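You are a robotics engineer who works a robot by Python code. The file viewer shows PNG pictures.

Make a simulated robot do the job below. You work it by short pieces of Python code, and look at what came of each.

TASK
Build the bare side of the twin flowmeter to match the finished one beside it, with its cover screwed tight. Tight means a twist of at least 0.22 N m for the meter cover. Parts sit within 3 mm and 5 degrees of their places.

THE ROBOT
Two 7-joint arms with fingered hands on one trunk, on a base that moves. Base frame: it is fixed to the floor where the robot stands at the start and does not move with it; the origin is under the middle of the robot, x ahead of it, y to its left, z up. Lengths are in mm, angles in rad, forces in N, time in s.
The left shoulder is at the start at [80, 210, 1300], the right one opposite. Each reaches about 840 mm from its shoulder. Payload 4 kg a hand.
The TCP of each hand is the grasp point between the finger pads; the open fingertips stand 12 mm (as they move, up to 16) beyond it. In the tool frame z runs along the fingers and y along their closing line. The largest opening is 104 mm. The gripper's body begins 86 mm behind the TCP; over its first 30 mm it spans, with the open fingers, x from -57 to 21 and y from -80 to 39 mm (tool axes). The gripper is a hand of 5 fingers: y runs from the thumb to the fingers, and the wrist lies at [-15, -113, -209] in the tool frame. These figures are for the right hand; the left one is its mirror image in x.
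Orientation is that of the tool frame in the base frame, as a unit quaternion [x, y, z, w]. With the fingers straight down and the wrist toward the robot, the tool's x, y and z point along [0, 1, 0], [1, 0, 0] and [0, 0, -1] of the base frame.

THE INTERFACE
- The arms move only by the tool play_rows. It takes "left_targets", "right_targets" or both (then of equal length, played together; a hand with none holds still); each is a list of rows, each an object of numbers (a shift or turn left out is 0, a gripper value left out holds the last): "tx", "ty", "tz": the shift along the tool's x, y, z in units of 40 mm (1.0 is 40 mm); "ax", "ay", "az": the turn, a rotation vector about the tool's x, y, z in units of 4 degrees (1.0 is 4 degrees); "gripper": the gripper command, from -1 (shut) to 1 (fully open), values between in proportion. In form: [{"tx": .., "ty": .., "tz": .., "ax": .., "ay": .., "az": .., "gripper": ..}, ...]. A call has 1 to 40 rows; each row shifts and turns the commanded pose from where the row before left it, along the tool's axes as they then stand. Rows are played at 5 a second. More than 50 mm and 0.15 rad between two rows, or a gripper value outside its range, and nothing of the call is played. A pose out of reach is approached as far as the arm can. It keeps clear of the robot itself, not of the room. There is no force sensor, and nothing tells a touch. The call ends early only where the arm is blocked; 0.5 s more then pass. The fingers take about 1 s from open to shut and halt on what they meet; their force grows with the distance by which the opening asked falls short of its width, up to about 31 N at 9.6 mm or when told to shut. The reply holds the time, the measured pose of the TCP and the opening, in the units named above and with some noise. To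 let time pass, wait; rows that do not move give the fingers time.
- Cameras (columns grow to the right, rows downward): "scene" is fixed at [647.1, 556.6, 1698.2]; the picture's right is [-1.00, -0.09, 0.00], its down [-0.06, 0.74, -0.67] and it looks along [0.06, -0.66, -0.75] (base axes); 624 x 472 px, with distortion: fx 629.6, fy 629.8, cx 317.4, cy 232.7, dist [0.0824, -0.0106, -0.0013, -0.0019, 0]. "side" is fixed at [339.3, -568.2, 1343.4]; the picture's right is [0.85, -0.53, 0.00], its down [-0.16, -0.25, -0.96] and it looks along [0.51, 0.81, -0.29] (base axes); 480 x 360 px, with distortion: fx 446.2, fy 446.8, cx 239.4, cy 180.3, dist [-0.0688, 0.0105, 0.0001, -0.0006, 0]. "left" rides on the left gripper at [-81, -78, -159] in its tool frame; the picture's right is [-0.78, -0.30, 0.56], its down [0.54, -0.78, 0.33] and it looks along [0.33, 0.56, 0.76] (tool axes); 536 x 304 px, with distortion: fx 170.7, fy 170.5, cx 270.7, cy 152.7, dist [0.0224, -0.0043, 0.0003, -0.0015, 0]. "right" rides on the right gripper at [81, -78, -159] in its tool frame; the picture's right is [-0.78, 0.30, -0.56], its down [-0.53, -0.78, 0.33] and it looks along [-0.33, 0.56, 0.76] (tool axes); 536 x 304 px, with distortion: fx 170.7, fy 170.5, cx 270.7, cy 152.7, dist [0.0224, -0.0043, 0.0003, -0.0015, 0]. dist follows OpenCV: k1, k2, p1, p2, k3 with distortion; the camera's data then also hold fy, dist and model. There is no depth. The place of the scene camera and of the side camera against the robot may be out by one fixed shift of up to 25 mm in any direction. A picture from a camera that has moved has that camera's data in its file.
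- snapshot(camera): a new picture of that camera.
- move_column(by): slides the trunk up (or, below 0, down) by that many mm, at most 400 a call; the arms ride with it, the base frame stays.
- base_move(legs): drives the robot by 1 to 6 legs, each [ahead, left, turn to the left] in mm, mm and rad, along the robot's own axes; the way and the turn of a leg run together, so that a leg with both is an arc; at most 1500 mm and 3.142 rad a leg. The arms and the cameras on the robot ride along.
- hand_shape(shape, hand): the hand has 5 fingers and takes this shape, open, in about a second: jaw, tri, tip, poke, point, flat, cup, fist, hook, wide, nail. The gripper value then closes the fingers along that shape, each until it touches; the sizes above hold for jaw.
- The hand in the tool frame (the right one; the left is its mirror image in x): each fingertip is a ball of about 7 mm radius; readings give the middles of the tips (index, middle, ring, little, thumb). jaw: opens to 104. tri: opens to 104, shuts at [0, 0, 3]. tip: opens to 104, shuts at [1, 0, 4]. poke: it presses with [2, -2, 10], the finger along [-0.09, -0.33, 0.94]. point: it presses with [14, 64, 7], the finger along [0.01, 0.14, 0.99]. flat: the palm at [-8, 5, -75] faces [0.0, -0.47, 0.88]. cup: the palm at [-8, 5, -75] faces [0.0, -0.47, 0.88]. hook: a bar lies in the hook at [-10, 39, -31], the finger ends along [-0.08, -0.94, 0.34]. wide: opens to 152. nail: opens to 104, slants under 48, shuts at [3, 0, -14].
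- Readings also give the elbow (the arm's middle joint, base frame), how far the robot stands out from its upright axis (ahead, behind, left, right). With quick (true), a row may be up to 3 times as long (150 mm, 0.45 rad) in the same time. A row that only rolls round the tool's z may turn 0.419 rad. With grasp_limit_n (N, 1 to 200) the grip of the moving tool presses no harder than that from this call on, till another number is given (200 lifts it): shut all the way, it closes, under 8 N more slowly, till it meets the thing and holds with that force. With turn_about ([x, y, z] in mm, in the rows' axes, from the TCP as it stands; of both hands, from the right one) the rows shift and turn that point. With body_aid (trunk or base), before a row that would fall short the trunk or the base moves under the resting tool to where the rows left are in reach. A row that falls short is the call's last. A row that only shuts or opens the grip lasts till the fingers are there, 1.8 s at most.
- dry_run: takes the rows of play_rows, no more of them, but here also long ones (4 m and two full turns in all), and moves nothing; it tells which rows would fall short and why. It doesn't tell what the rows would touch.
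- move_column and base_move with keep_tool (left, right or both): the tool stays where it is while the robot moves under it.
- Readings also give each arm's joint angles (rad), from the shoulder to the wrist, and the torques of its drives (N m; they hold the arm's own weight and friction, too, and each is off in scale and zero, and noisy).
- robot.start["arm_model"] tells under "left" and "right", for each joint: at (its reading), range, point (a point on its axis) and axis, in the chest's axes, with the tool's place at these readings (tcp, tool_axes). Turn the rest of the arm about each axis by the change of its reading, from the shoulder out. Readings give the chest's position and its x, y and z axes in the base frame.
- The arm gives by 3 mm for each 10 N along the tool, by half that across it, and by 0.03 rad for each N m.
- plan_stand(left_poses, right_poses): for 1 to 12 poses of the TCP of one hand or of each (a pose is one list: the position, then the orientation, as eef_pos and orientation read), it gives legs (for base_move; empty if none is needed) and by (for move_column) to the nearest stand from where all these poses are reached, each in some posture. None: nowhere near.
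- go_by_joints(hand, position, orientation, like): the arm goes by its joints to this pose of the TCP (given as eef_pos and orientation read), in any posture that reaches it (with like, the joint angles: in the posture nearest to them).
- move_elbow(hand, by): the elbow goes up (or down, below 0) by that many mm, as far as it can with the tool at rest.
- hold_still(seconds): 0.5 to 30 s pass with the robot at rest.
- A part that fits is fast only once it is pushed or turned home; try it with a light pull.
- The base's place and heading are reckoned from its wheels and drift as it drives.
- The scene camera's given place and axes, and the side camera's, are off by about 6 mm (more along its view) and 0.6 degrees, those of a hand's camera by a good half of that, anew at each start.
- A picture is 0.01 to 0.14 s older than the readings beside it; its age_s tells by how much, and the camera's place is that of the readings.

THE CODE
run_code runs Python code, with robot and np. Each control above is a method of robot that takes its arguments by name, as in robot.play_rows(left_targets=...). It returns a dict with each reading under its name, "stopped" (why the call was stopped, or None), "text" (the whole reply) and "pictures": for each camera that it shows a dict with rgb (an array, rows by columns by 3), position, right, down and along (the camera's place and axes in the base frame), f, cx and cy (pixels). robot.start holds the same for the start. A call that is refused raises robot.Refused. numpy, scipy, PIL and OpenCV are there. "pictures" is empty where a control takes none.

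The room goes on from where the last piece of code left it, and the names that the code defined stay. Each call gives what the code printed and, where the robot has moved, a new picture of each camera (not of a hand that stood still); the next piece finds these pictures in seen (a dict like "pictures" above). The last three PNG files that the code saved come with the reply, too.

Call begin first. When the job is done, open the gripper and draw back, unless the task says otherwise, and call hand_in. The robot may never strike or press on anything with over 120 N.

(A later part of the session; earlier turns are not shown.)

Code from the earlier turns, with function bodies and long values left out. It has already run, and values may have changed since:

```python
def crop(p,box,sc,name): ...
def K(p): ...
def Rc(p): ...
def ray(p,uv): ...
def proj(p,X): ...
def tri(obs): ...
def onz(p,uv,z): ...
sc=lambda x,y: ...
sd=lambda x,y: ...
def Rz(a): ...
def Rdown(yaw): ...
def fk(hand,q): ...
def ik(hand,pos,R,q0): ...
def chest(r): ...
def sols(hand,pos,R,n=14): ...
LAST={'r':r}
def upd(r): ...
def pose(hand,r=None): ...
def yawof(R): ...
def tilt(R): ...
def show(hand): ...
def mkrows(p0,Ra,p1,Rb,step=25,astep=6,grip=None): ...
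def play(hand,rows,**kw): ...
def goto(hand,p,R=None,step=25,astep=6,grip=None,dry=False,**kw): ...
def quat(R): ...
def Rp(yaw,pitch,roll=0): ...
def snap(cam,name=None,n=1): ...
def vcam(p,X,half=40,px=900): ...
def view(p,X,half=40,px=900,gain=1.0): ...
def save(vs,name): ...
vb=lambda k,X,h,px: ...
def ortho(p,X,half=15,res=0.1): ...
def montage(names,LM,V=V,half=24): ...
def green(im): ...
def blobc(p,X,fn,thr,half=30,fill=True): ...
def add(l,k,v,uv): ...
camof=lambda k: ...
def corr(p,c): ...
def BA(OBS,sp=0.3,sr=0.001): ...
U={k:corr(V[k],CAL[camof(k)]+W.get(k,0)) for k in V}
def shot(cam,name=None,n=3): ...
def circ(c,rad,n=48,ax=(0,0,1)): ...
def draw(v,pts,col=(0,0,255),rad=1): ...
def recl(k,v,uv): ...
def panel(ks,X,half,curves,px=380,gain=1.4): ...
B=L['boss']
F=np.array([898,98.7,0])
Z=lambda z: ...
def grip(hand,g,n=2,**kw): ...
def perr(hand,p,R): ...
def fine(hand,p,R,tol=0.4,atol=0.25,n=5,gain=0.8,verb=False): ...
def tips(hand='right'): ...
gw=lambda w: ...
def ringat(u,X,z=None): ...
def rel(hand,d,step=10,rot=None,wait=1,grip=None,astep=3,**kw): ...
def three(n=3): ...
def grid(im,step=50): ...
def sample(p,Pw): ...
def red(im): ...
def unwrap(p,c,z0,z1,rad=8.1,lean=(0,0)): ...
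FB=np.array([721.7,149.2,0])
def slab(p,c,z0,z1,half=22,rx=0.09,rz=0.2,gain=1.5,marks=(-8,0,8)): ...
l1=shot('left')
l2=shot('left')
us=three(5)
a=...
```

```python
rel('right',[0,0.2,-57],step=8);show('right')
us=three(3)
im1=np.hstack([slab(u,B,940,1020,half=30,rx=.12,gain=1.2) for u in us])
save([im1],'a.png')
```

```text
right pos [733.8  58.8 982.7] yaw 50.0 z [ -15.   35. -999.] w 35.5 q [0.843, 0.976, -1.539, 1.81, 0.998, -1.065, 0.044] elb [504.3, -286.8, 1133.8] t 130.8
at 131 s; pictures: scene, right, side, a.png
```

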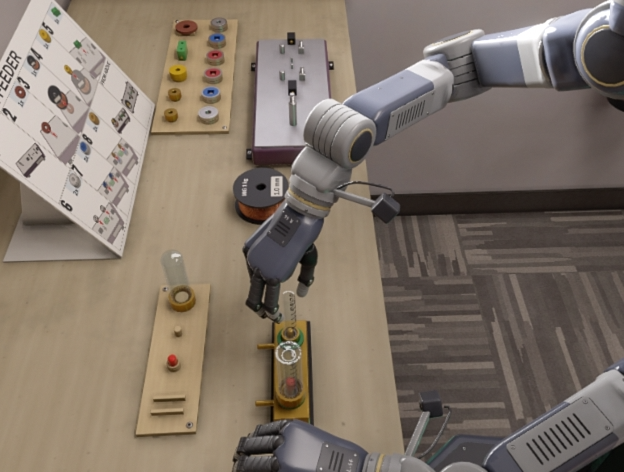

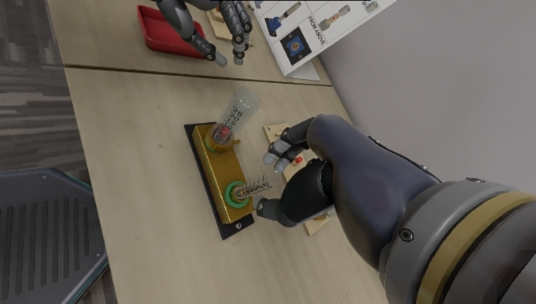

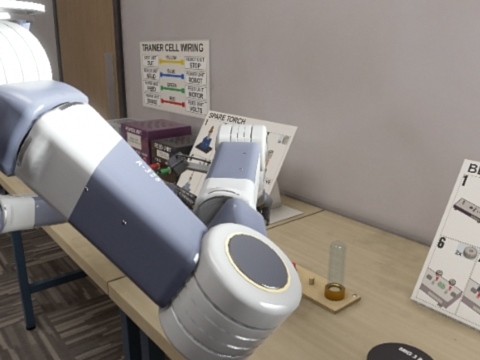

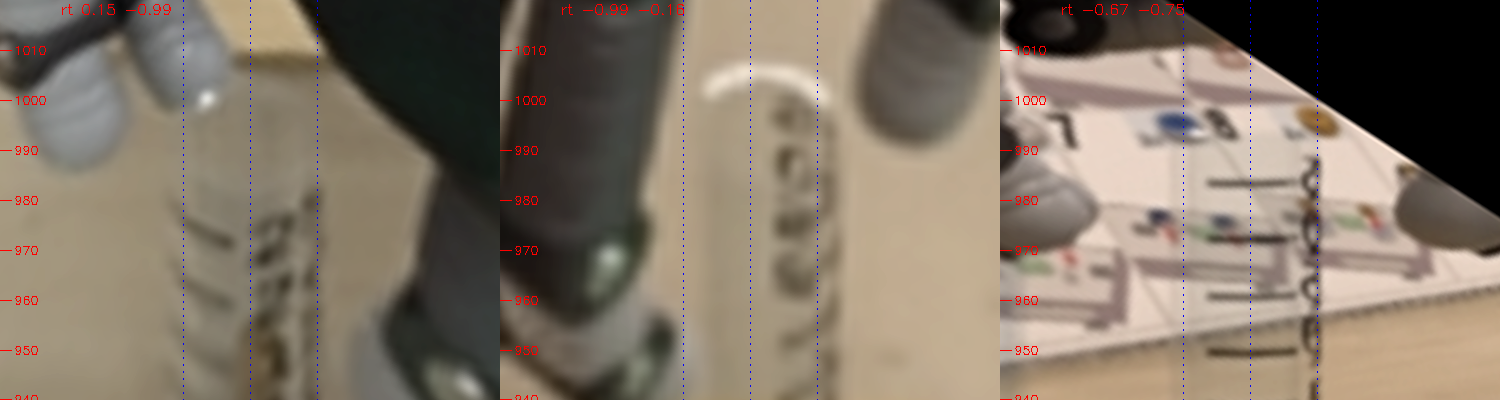

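```python
r=grip('right',-1,3,grasp_limit_n=6);print(r['right_fingertips'])
la=shot('left')
rel('right',[0,0,0],rot=[0,0,-9],astep=2);show('right')
lb=shot('left')
save([slab(la,B,875,1020,half=22,rx=.1),slab(lb,B,875,1020,half=22,rx=.1),slab(shot('scene'),B,875,1020,half=22,rx=.1)],'a.png')
```

```text
[[9.5, 8.5, 3.6], [-9.1, 8.9, 3.7], [-24.4, -7.0, -60.2], [-35.5, -8.4, -66.2], [0.1, -16.4, 2.7]]
right pos [734.4  59.9 983.2] yaw 41.3 z [ -10.   42. -999.] w 8.8 q [0.841, 0.944, -1.546, 1.861, 0.841, -1.101, 0.262] elb [502.6, -283.5, 1124.1] t 134.1
at 134 s; pictures: scene, right, side, a.png
```

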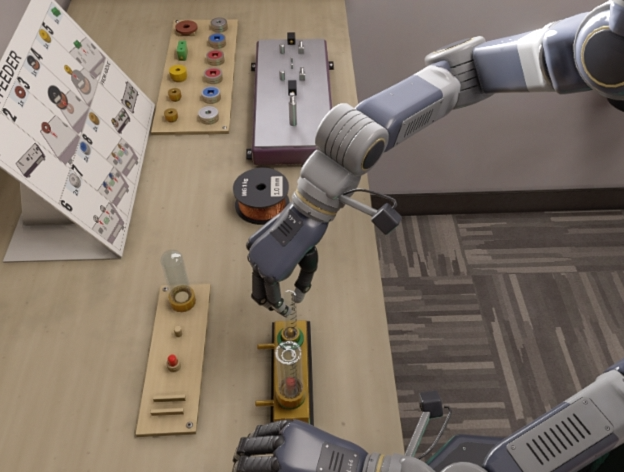

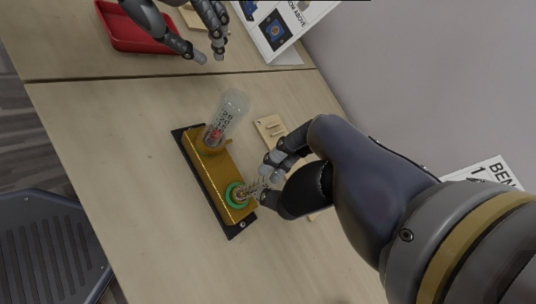

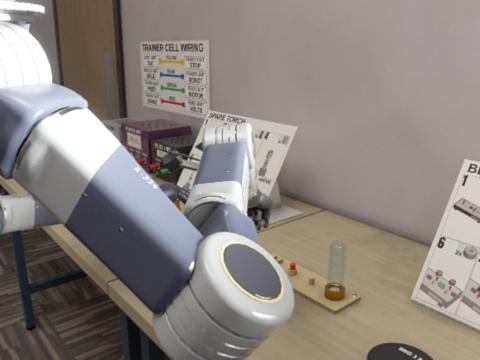

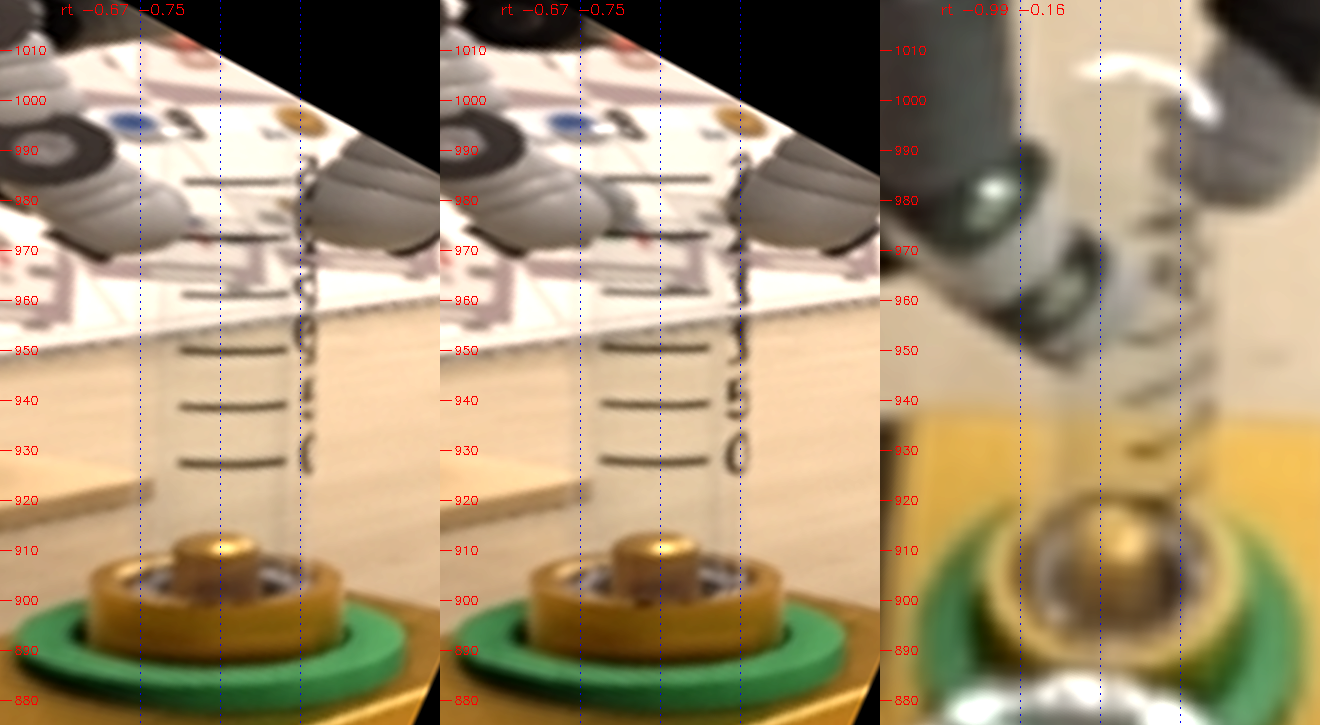

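```python
rel('right',[0.5,0,0],step=2,wait=0)
grip('right',gw(36),3,grasp_limit_n=200)
rel('right',[0,0,70],step=10);show('right')
us=three(5);U['t_r'],U['t_s'],U['t_l']=us
save([slab(u,B,875,1020,half=25,rx=.1,gain=1.2) for u in us],'a.png')
goto('right',[F[0],F[1],1055],Rdown(50),step=20)
upd(robot.hand_shape(shape='tip',hand='right'))
goto('right',[F[0],F[1],1000],Rdown(50),step=20,grip=gw(24))
goto('right',[F[0],F[1],915],Rdown(50),step=12);play('right',[dict(tx=0.0)]);show('right');print(LAST['r']['right_fingertips'])
us=three();t=tips()
cur=[circ(F+Z(883),5.4,16),circ(F+Z(868),8.7,16),t]
save([panel(us,F+Z(890),40,cur,520,1.4)],'b.png')
```

```text
right pos [ 732.    60.2 1052.6] yaw 41.3 z [  -8.   41. -999.] w 34.6 q [0.778, 1.08, -1.384, 1.936, 0.981, -1.253, 0.328] elb [526.8, -287.8, 1157.2] t 138.1
right pos [897.9  99.4 914.9] yaw 49.7 z [    6.    -0. -1000.] w 23.5 q [0.298, 1.044, -1.292, 0.951, 1.194, -0.848, -0.353] elb [596.3, -179.6, 1144.6] t 145.6
[[0.8, 18.5, 4.3], [-9.1, -3.9, -46.4], [-25.4, -7.5, -56.3], [-36.1, -8.4, -61.8], [0.0, -19.6, 2.5]]
at 146 s; pictures: scene, right, side, a.png, b.png
```

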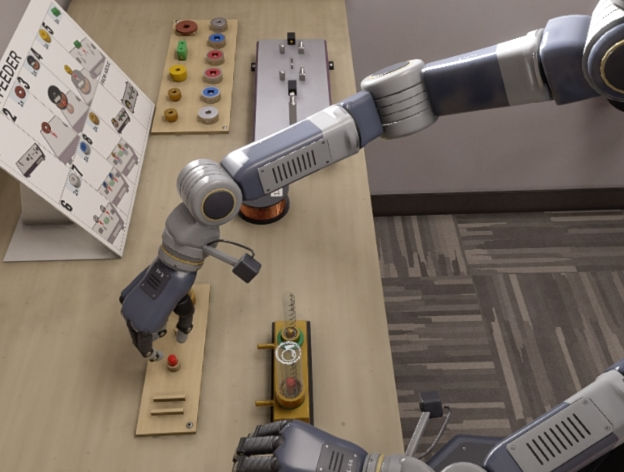

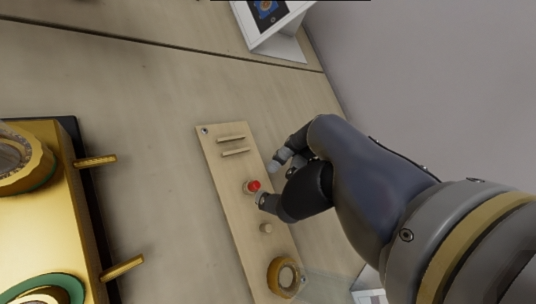

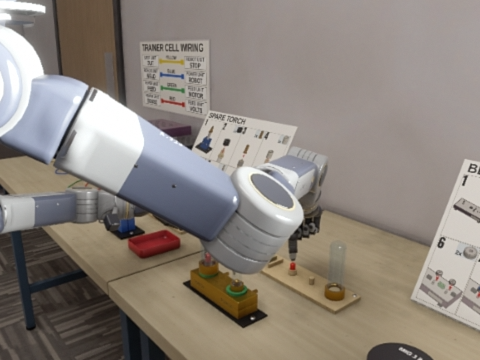

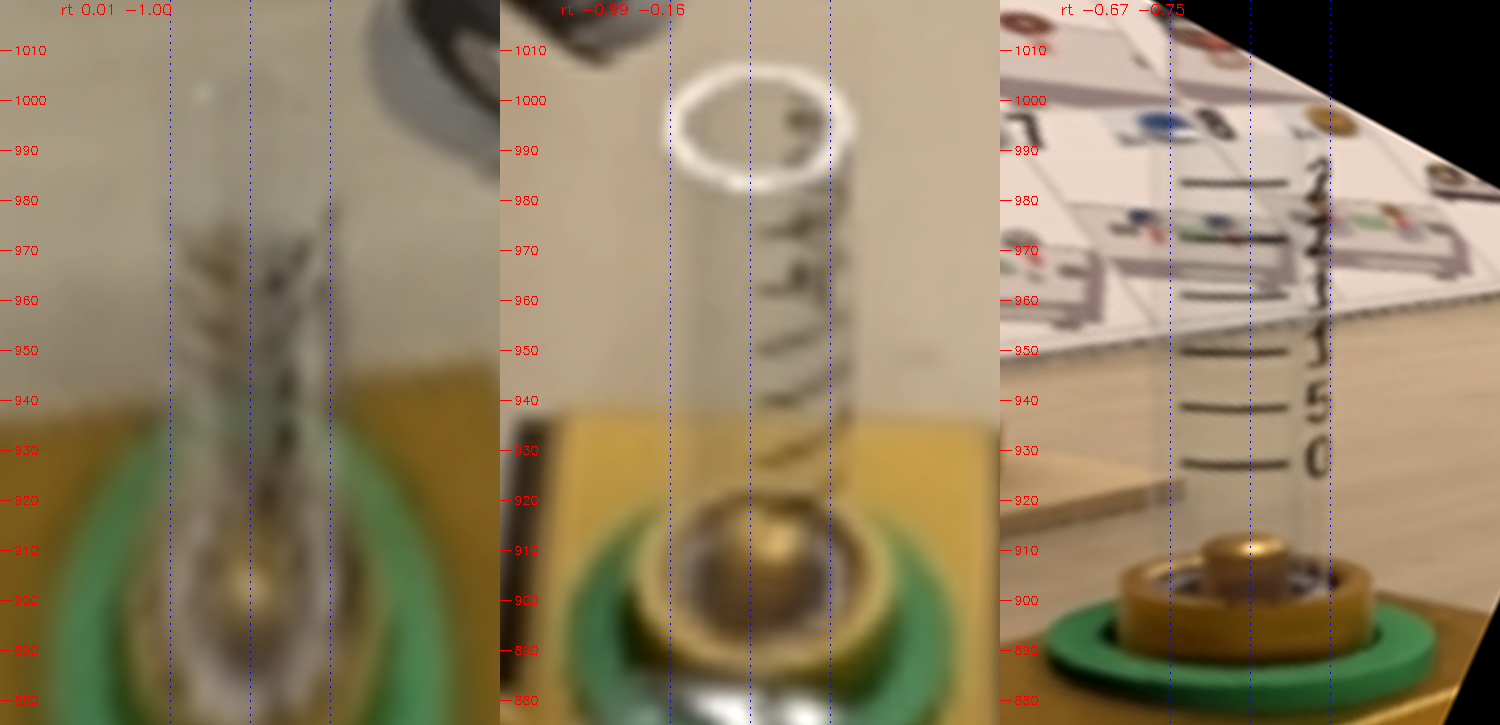

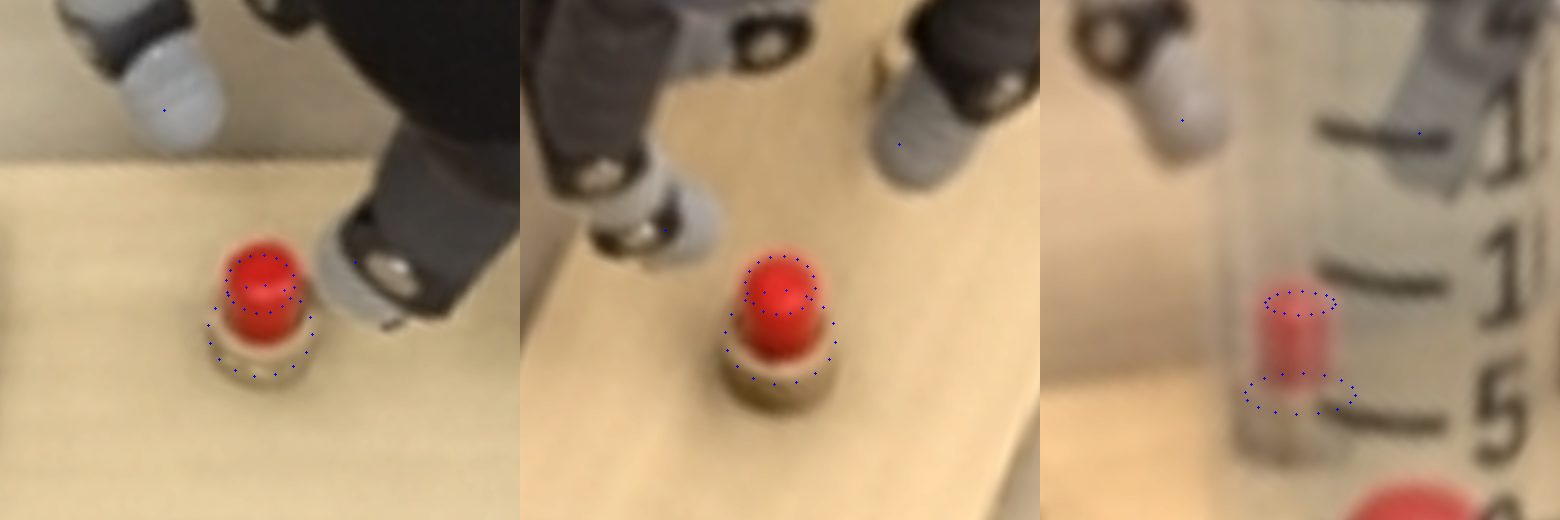

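```python
rel('right',[0.8,-0.3,-29.5],step=5);show('right')
us=three(5);t=tips();print(t[[0,4]])
save([panel(us,F+Z(880),30,[t],520,1.4)],'b.png')
```

```text
right pos [897.9  97.8 885. ] yaw 49.8 z [    4.     1. -1000.] w 23.5 q [0.269, 0.998, -1.279, 0.873, 1.204, -0.794, -0.421] elb [593.0, -171.3, 1132.2] t 147.1
[[909.26 112.44 880.76]
 [885.25  82.84 882.44]]
at 147 s; pictures: scene, right, side, b.png
```

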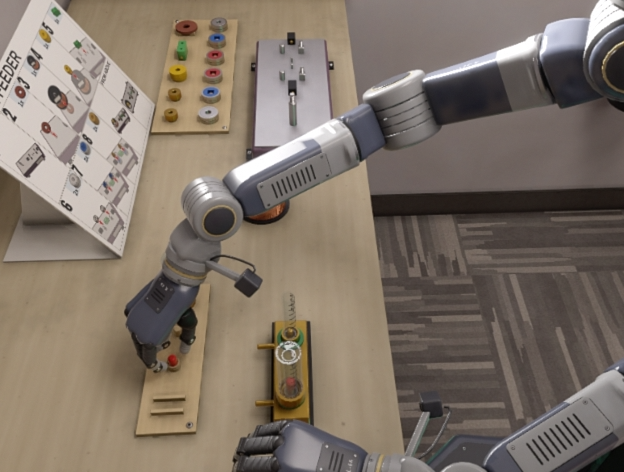

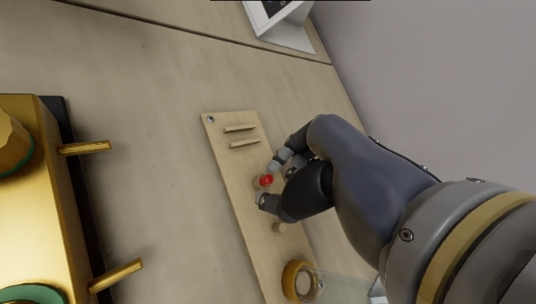

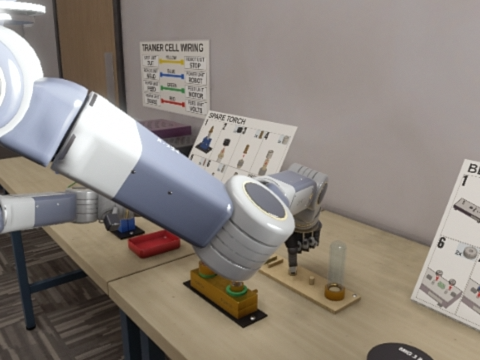

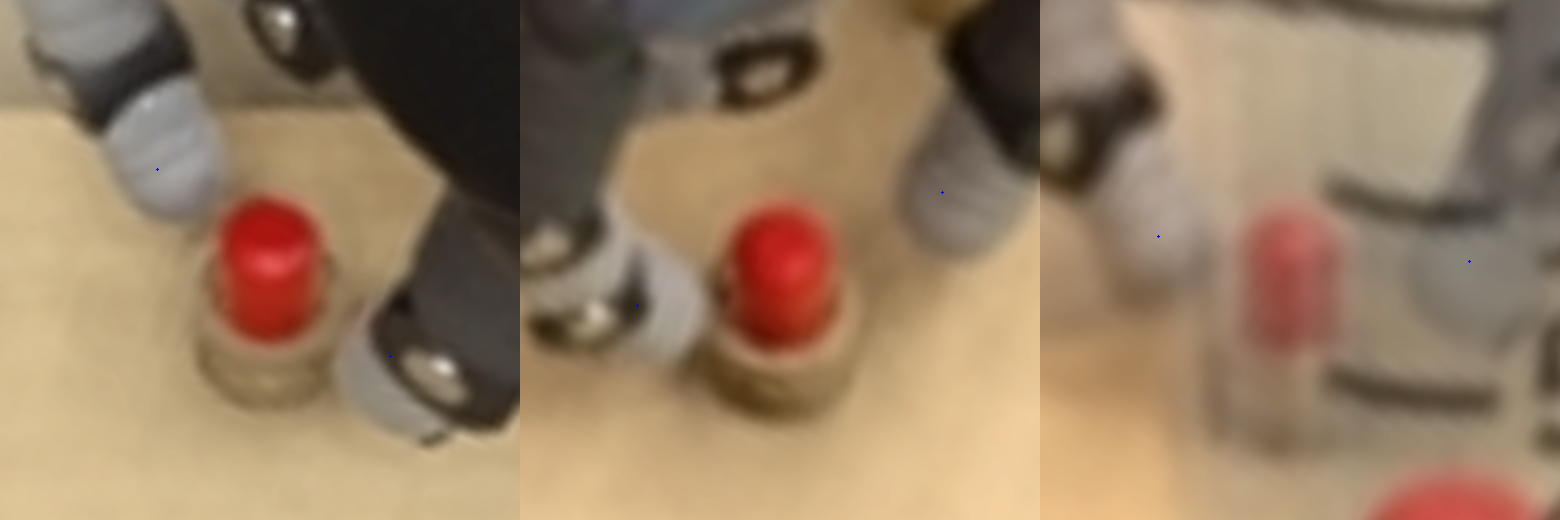

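```python
rel('right',[0.8,1.6,0],step=5);show('right')
grip('right',gw(17),4)
us=three(3);t=tips();print(t[[0,4]])
save([panel(us,F+Z(880),30,[t],520,1.4)],'b.png')
```

```text
right pos [900.3 100.5 884.4] yaw 49.7 z [    6.    -0. -1000.] w 23.5 q [0.258, 1.002, -1.276, 0.862, 1.206, -0.791, -0.422] elb [590.8, -171.1, 1135.4] t 147.9
[[907.69 111.26 881.35]
 [891.96  91.68 882.55]]
at 150 s; pictures: scene, right, side, b.png
```

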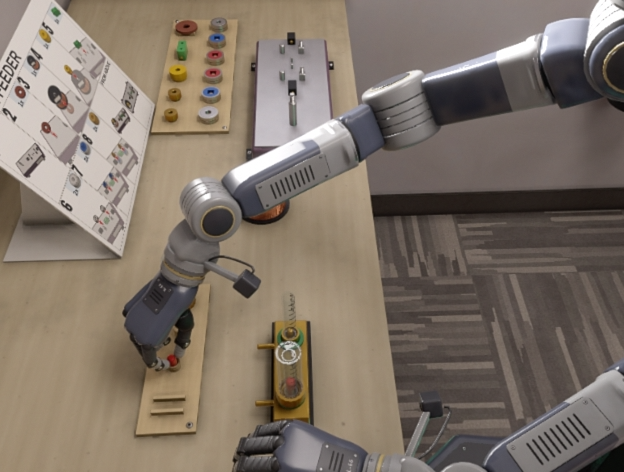

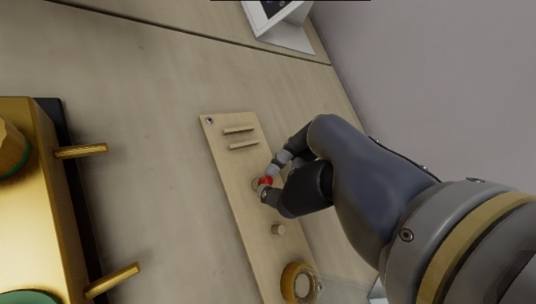

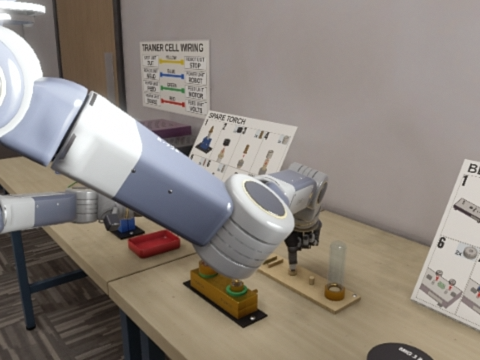

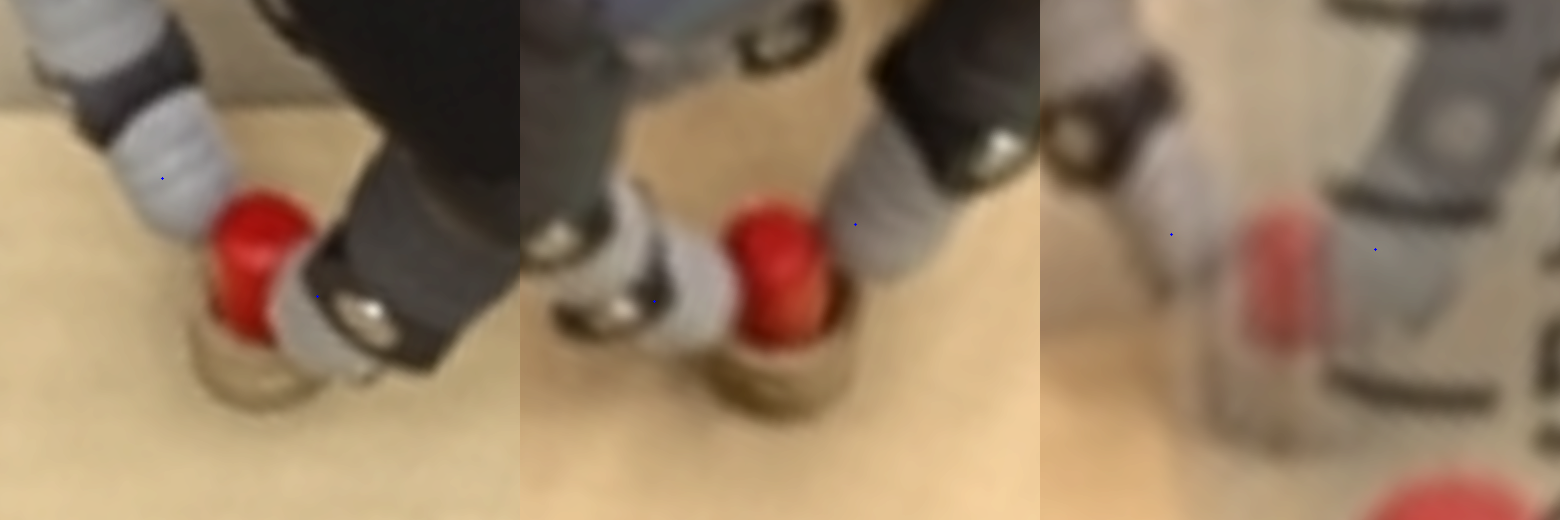

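```python
show('right')
r=grip('right',-1,3,grasp_limit_n=6);print(r['right_width'],r['right_fingertips'])
ua=three(2)
rel('right',[0,0,6],step=2,wait=0)
rel('right',[0,0,20],step=6);show('right');print(LAST['r']['right_fingertips'])
us=three(3);t=tips()
save([np.vstack([panel(ua,F+Z(880),30,[],520,1.4),panel(us,F+Z(903),30,[t],520,1.4)])],'b.png')
```

```text
right pos [900.1 100.5 884.5] yaw 49.7 z [    6.    -0. -1000.] w 14.9 q [0.258, 1.002, -1.276, 0.862, 1.206, -0.792, -0.422] elb [590.8, -171.1, 1135.4] t 149.6
11.0 [[1.3, 11.5, 4.2], [-8.1, -3.1, -57.1], [-25.3, -4.6, -65.2], [-36.7, -6.4, -70.1], [-0.1, -11.2, 2.7]]
right pos [899.9 100.  909.9] yaw 49.7 z [    6.    -0. -1000.] w 10.9 q [0.284, 1.042, -1.295, 0.922, 1.208, -0.831, -0.368] elb [595.8, -178.5, 1146.7] t 152.9
[[1.3, 11.5, 4.2], [-7.7, -2.3, -58.9], [-24.6, -4.1, -64.9], [-37.1, -4.9, -70.7], [-0.1, -11.2, 2.7]]
at 153 s; pictures: scene, right, side, b.png
```

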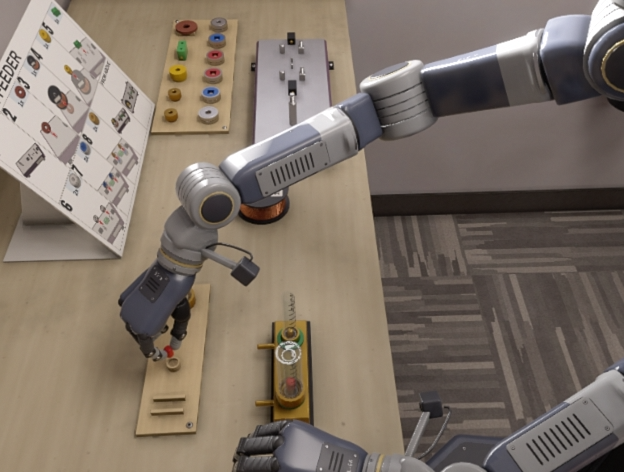

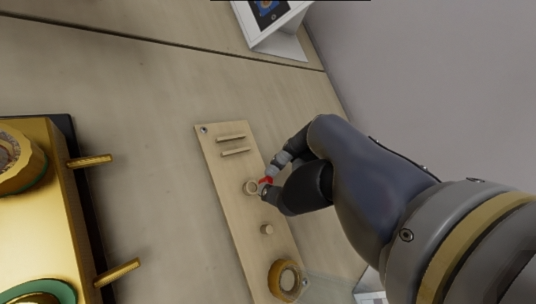

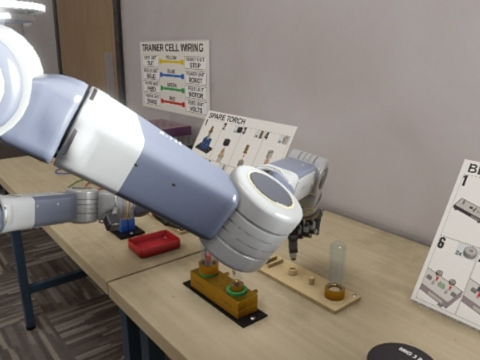

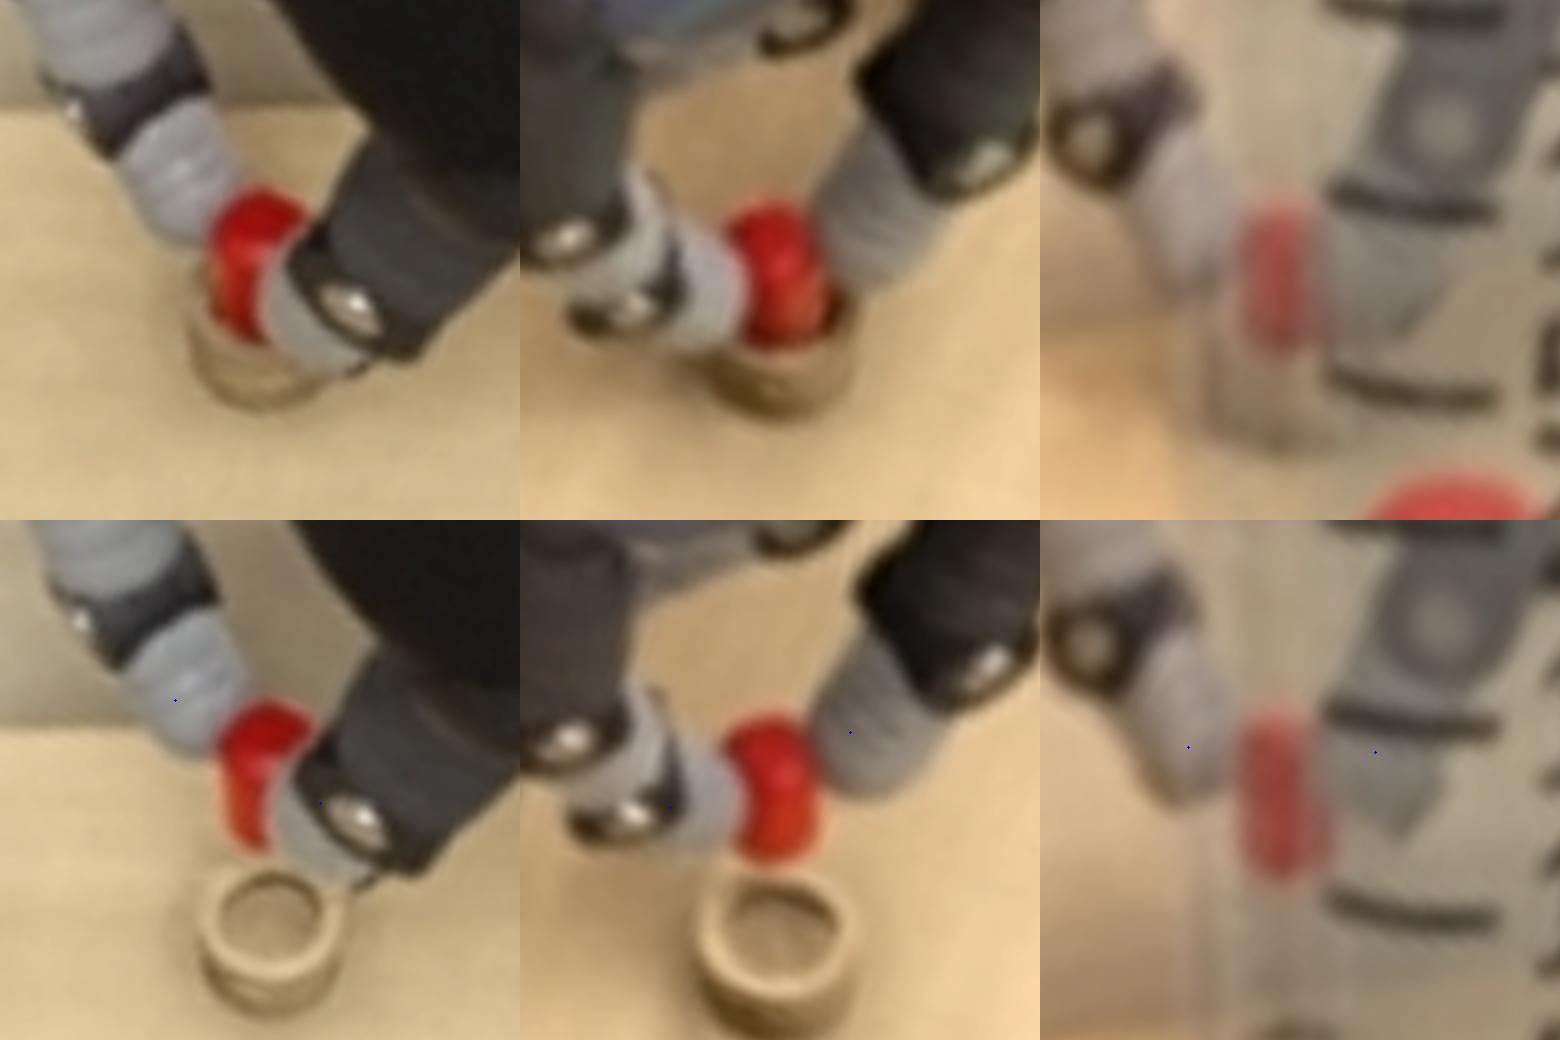

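```python
print(goto('left',[772,250,1004],Rp(-12,60),dry=True))
goto('left',[772,250,1004],Rp(-12,60),step=15,astep=4);show('left')
rel('right',[0,0,140],step=20,wait=0)
goto('right',[B[0],B[1],1052],Rdown(50),step=15);play('right',[dict(tx=0.0)]);show('right');print(LAST['r']['right_fingertips'])
us=three(5)
save([slab(u,B,900,1065,half=25,rx=.1,gain=1.2) for u in us],'a.png')
```

```text
every row is in reach
left fingertips at the last pose, as now bent (base frame): [[780.0, 241.0, 1015.0], [784.0, 258.0, 1015.0], [784.0, 274.0, 1018.0], [778.0, 291.0, 1026.0], [768.0, 250.0, 994.0]]
left pos [ 770.3  248.2 1005.4] yaw -12.1 z [ 846. -184. -501.] w 8.5 q [1.258, -0.613, -0.742, 1.799, 1.576, -0.803, -2.026] elb [283.8, 161.2, 1062.3] t 154.1
right pos [ 732.8   59.4 1052.7] yaw 50.0 z [   -1.    -2. -1000.] w 10.7 q [0.766, 1.108, -1.372, 1.888, 1.087, -1.243, 0.136] elb [531.9, -284.6, 1163.8] t 159.1
[[1.3, 11.5, 4.2], [-7.7, -2.3, -58.9], [-24.6, -4.1, -64.9], [-37.1, -4.9, -70.7], [0.2, -10.3, 2.1]]
at 159 s; pictures: scene, right, left, side, a.png
```

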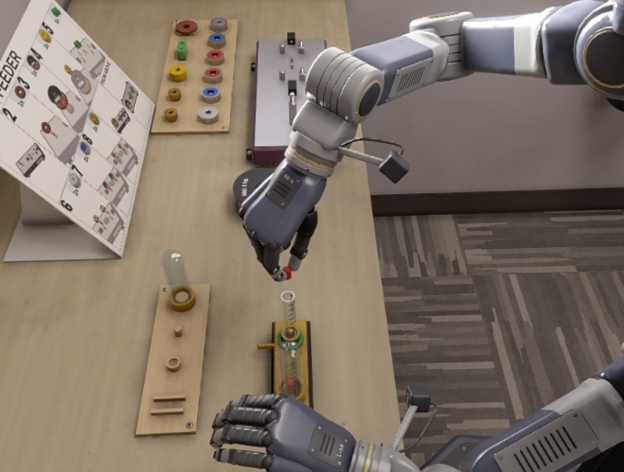

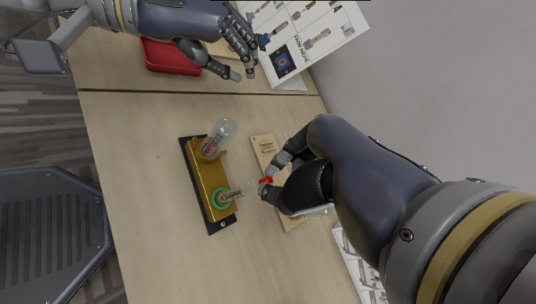

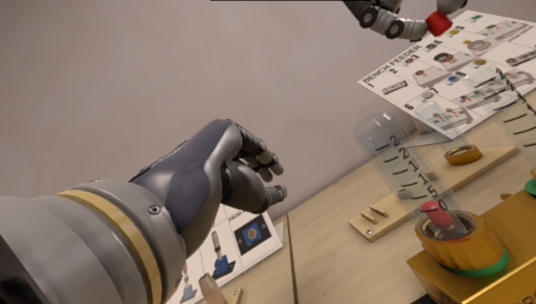

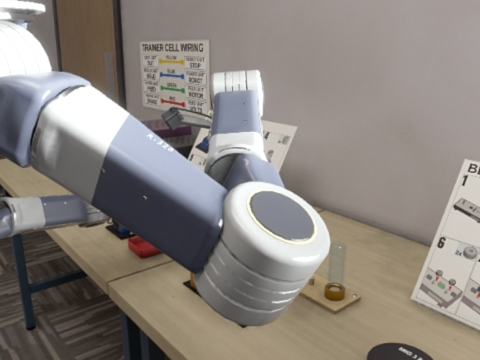

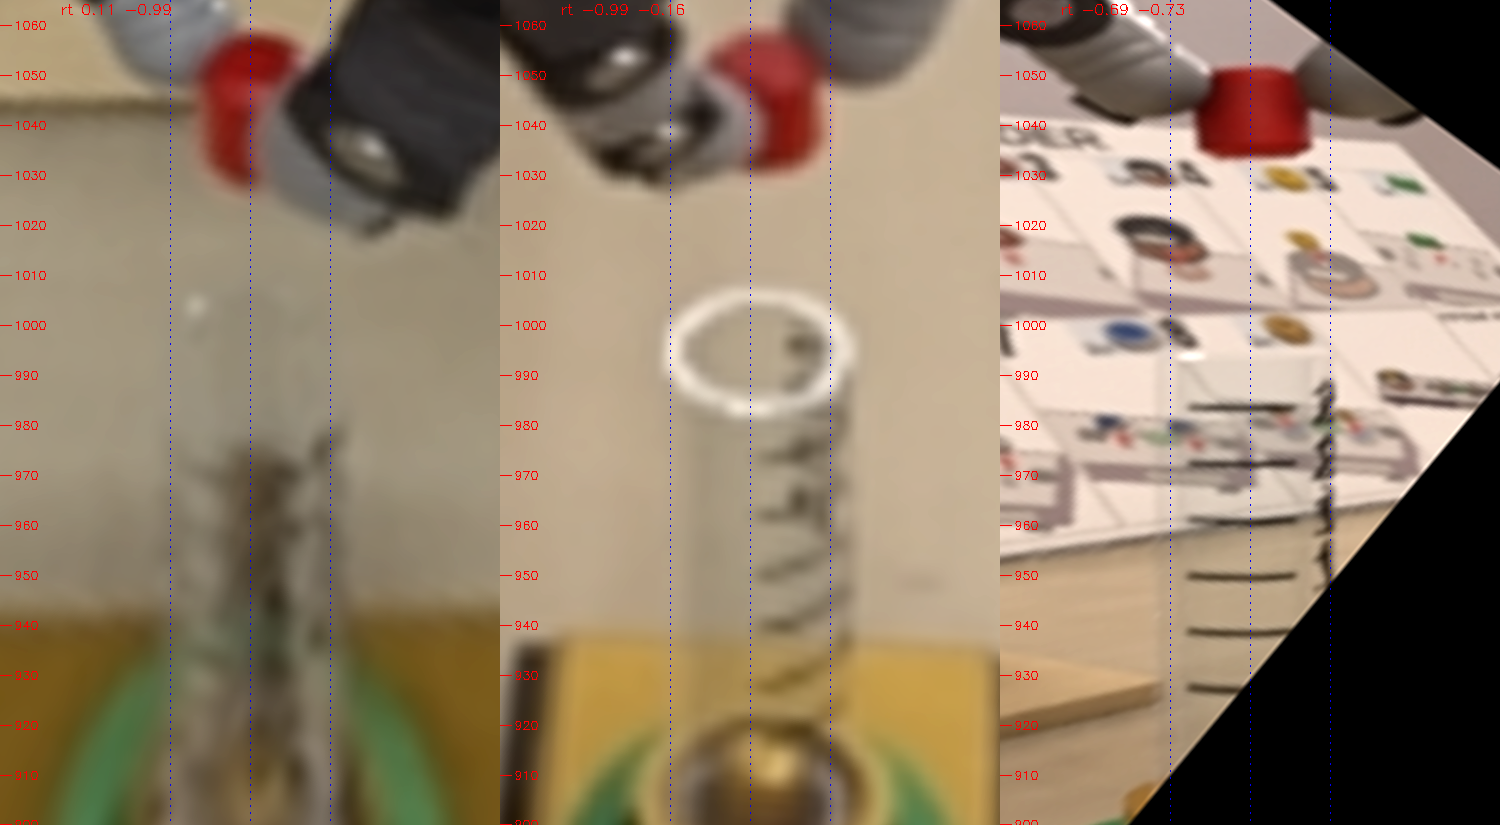

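```python
rel('right',[0.6,0.3,-35.5],step=5,wait=2);show('right')
us=three(5)
save([slab(u,B,950,1035,half=25,rx=.1,rz=.12,gain=1.2) for u in us],'a.png')
```

```text
right pos [ 731.7   60.2 1018.4] yaw 50.0 z [    0.     0. -1000.] w 10.7 q [0.796, 1.03, -1.445, 1.868, 1.012, -1.182, 0.099] elb [519.9, -283.4, 1141.7] t 161.2
at 161 s; pictures: scene, right, side, a.png
```

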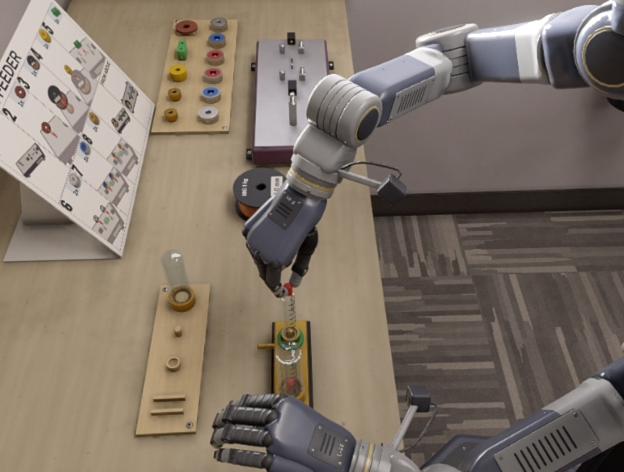

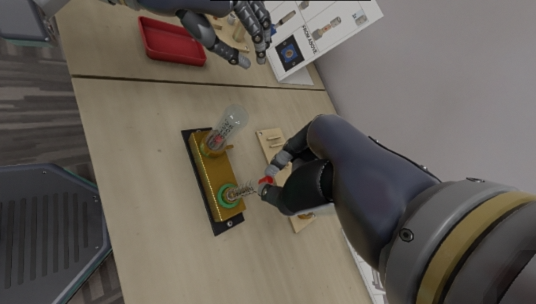

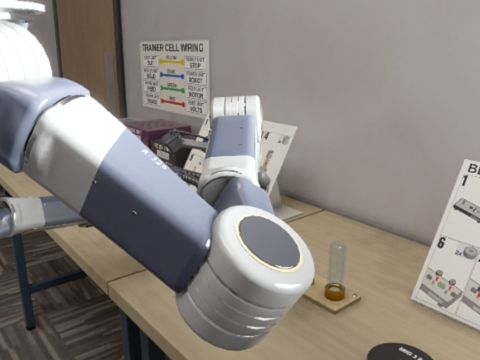

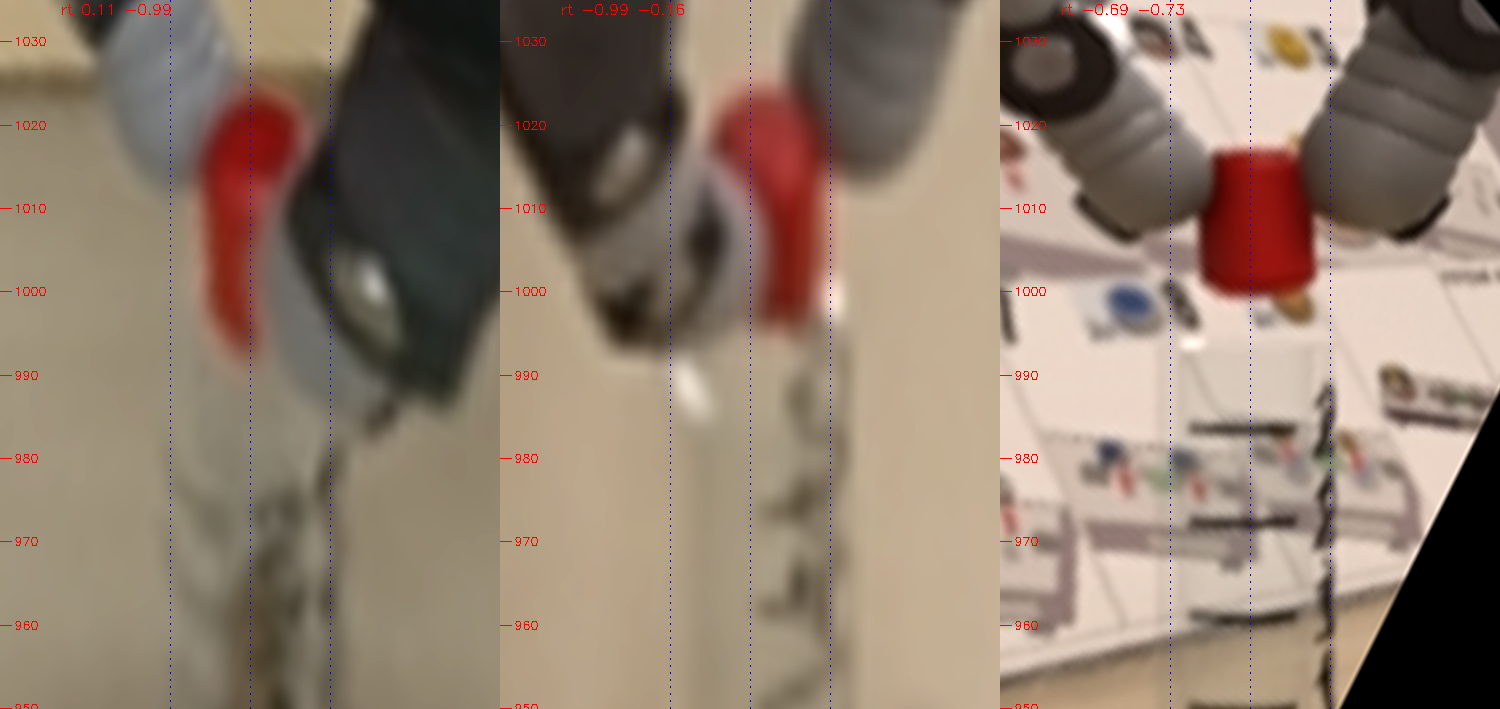

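```python
rel('right',[0.85,0.45,-3.3],step=2,wait=2);show('right')
us=three(5)
save([slab(u,B,950,1035,half=25,rx=.1,rz=.12,gain=1.2) for u in us],'a.png')
```

```text
right pos [ 732.9   60.7 1017. ] yaw 50.0 z [   -1.    -2. -1000.] w 10.7 q [0.792, 1.025, -1.45, 1.861, 1.005, -1.176, 0.098] elb [519.1, -284.3, 1141.6] t 162.1
at 162 s; pictures: scene, side, a.png
```

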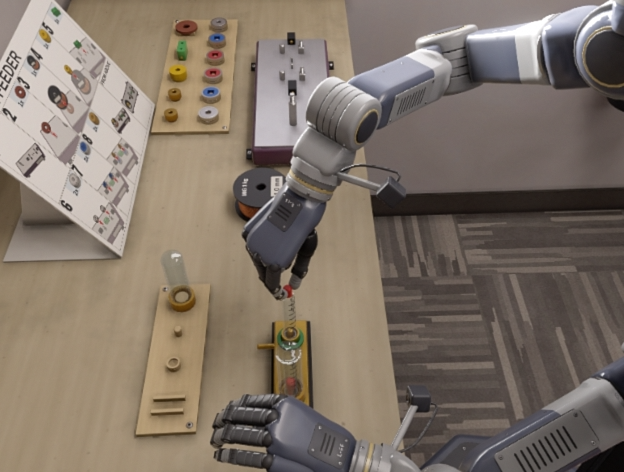

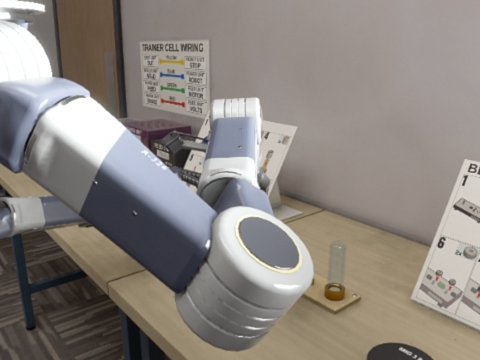

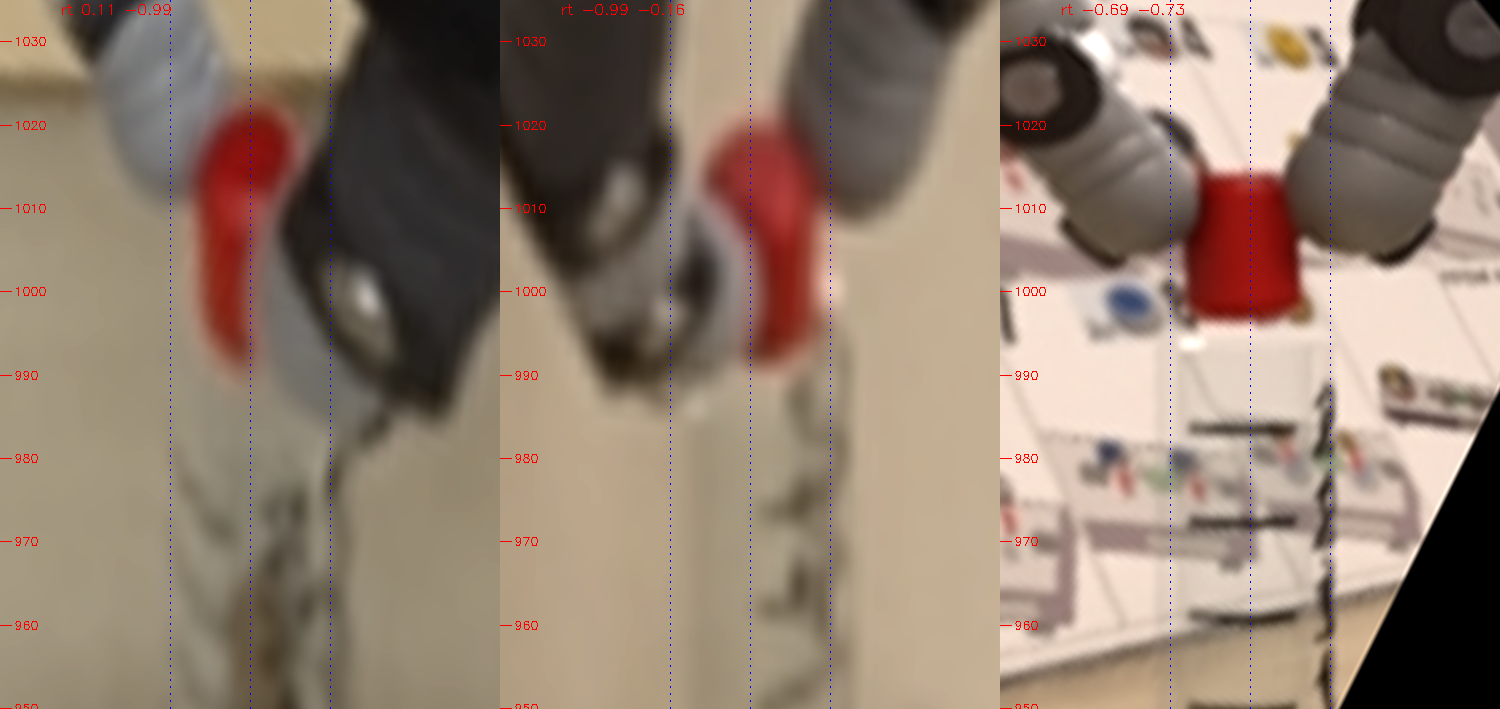

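```python
rel('right',[0.05,-0.45,-1],step=2,wait=0)
rel('right',[0,0,-7],step=1.2,wait=2);show('right')
us=three(5)
save([slab(u,B,950,1035,half=25,rx=.1,rz=.12,gain=1.2) for u in us],'a.png')
```

```text
right pos [ 733.3   59.4 1007. ] yaw 50.1 z [   -2.     1. -1000.] w 10.7 q [0.805, 1.005, -1.468, 1.85, 0.991, -1.159, 0.082] elb [515.8, -282.8, 1139.3] t 164.3
at 164 s; pictures: scene, right, side, a.png
```

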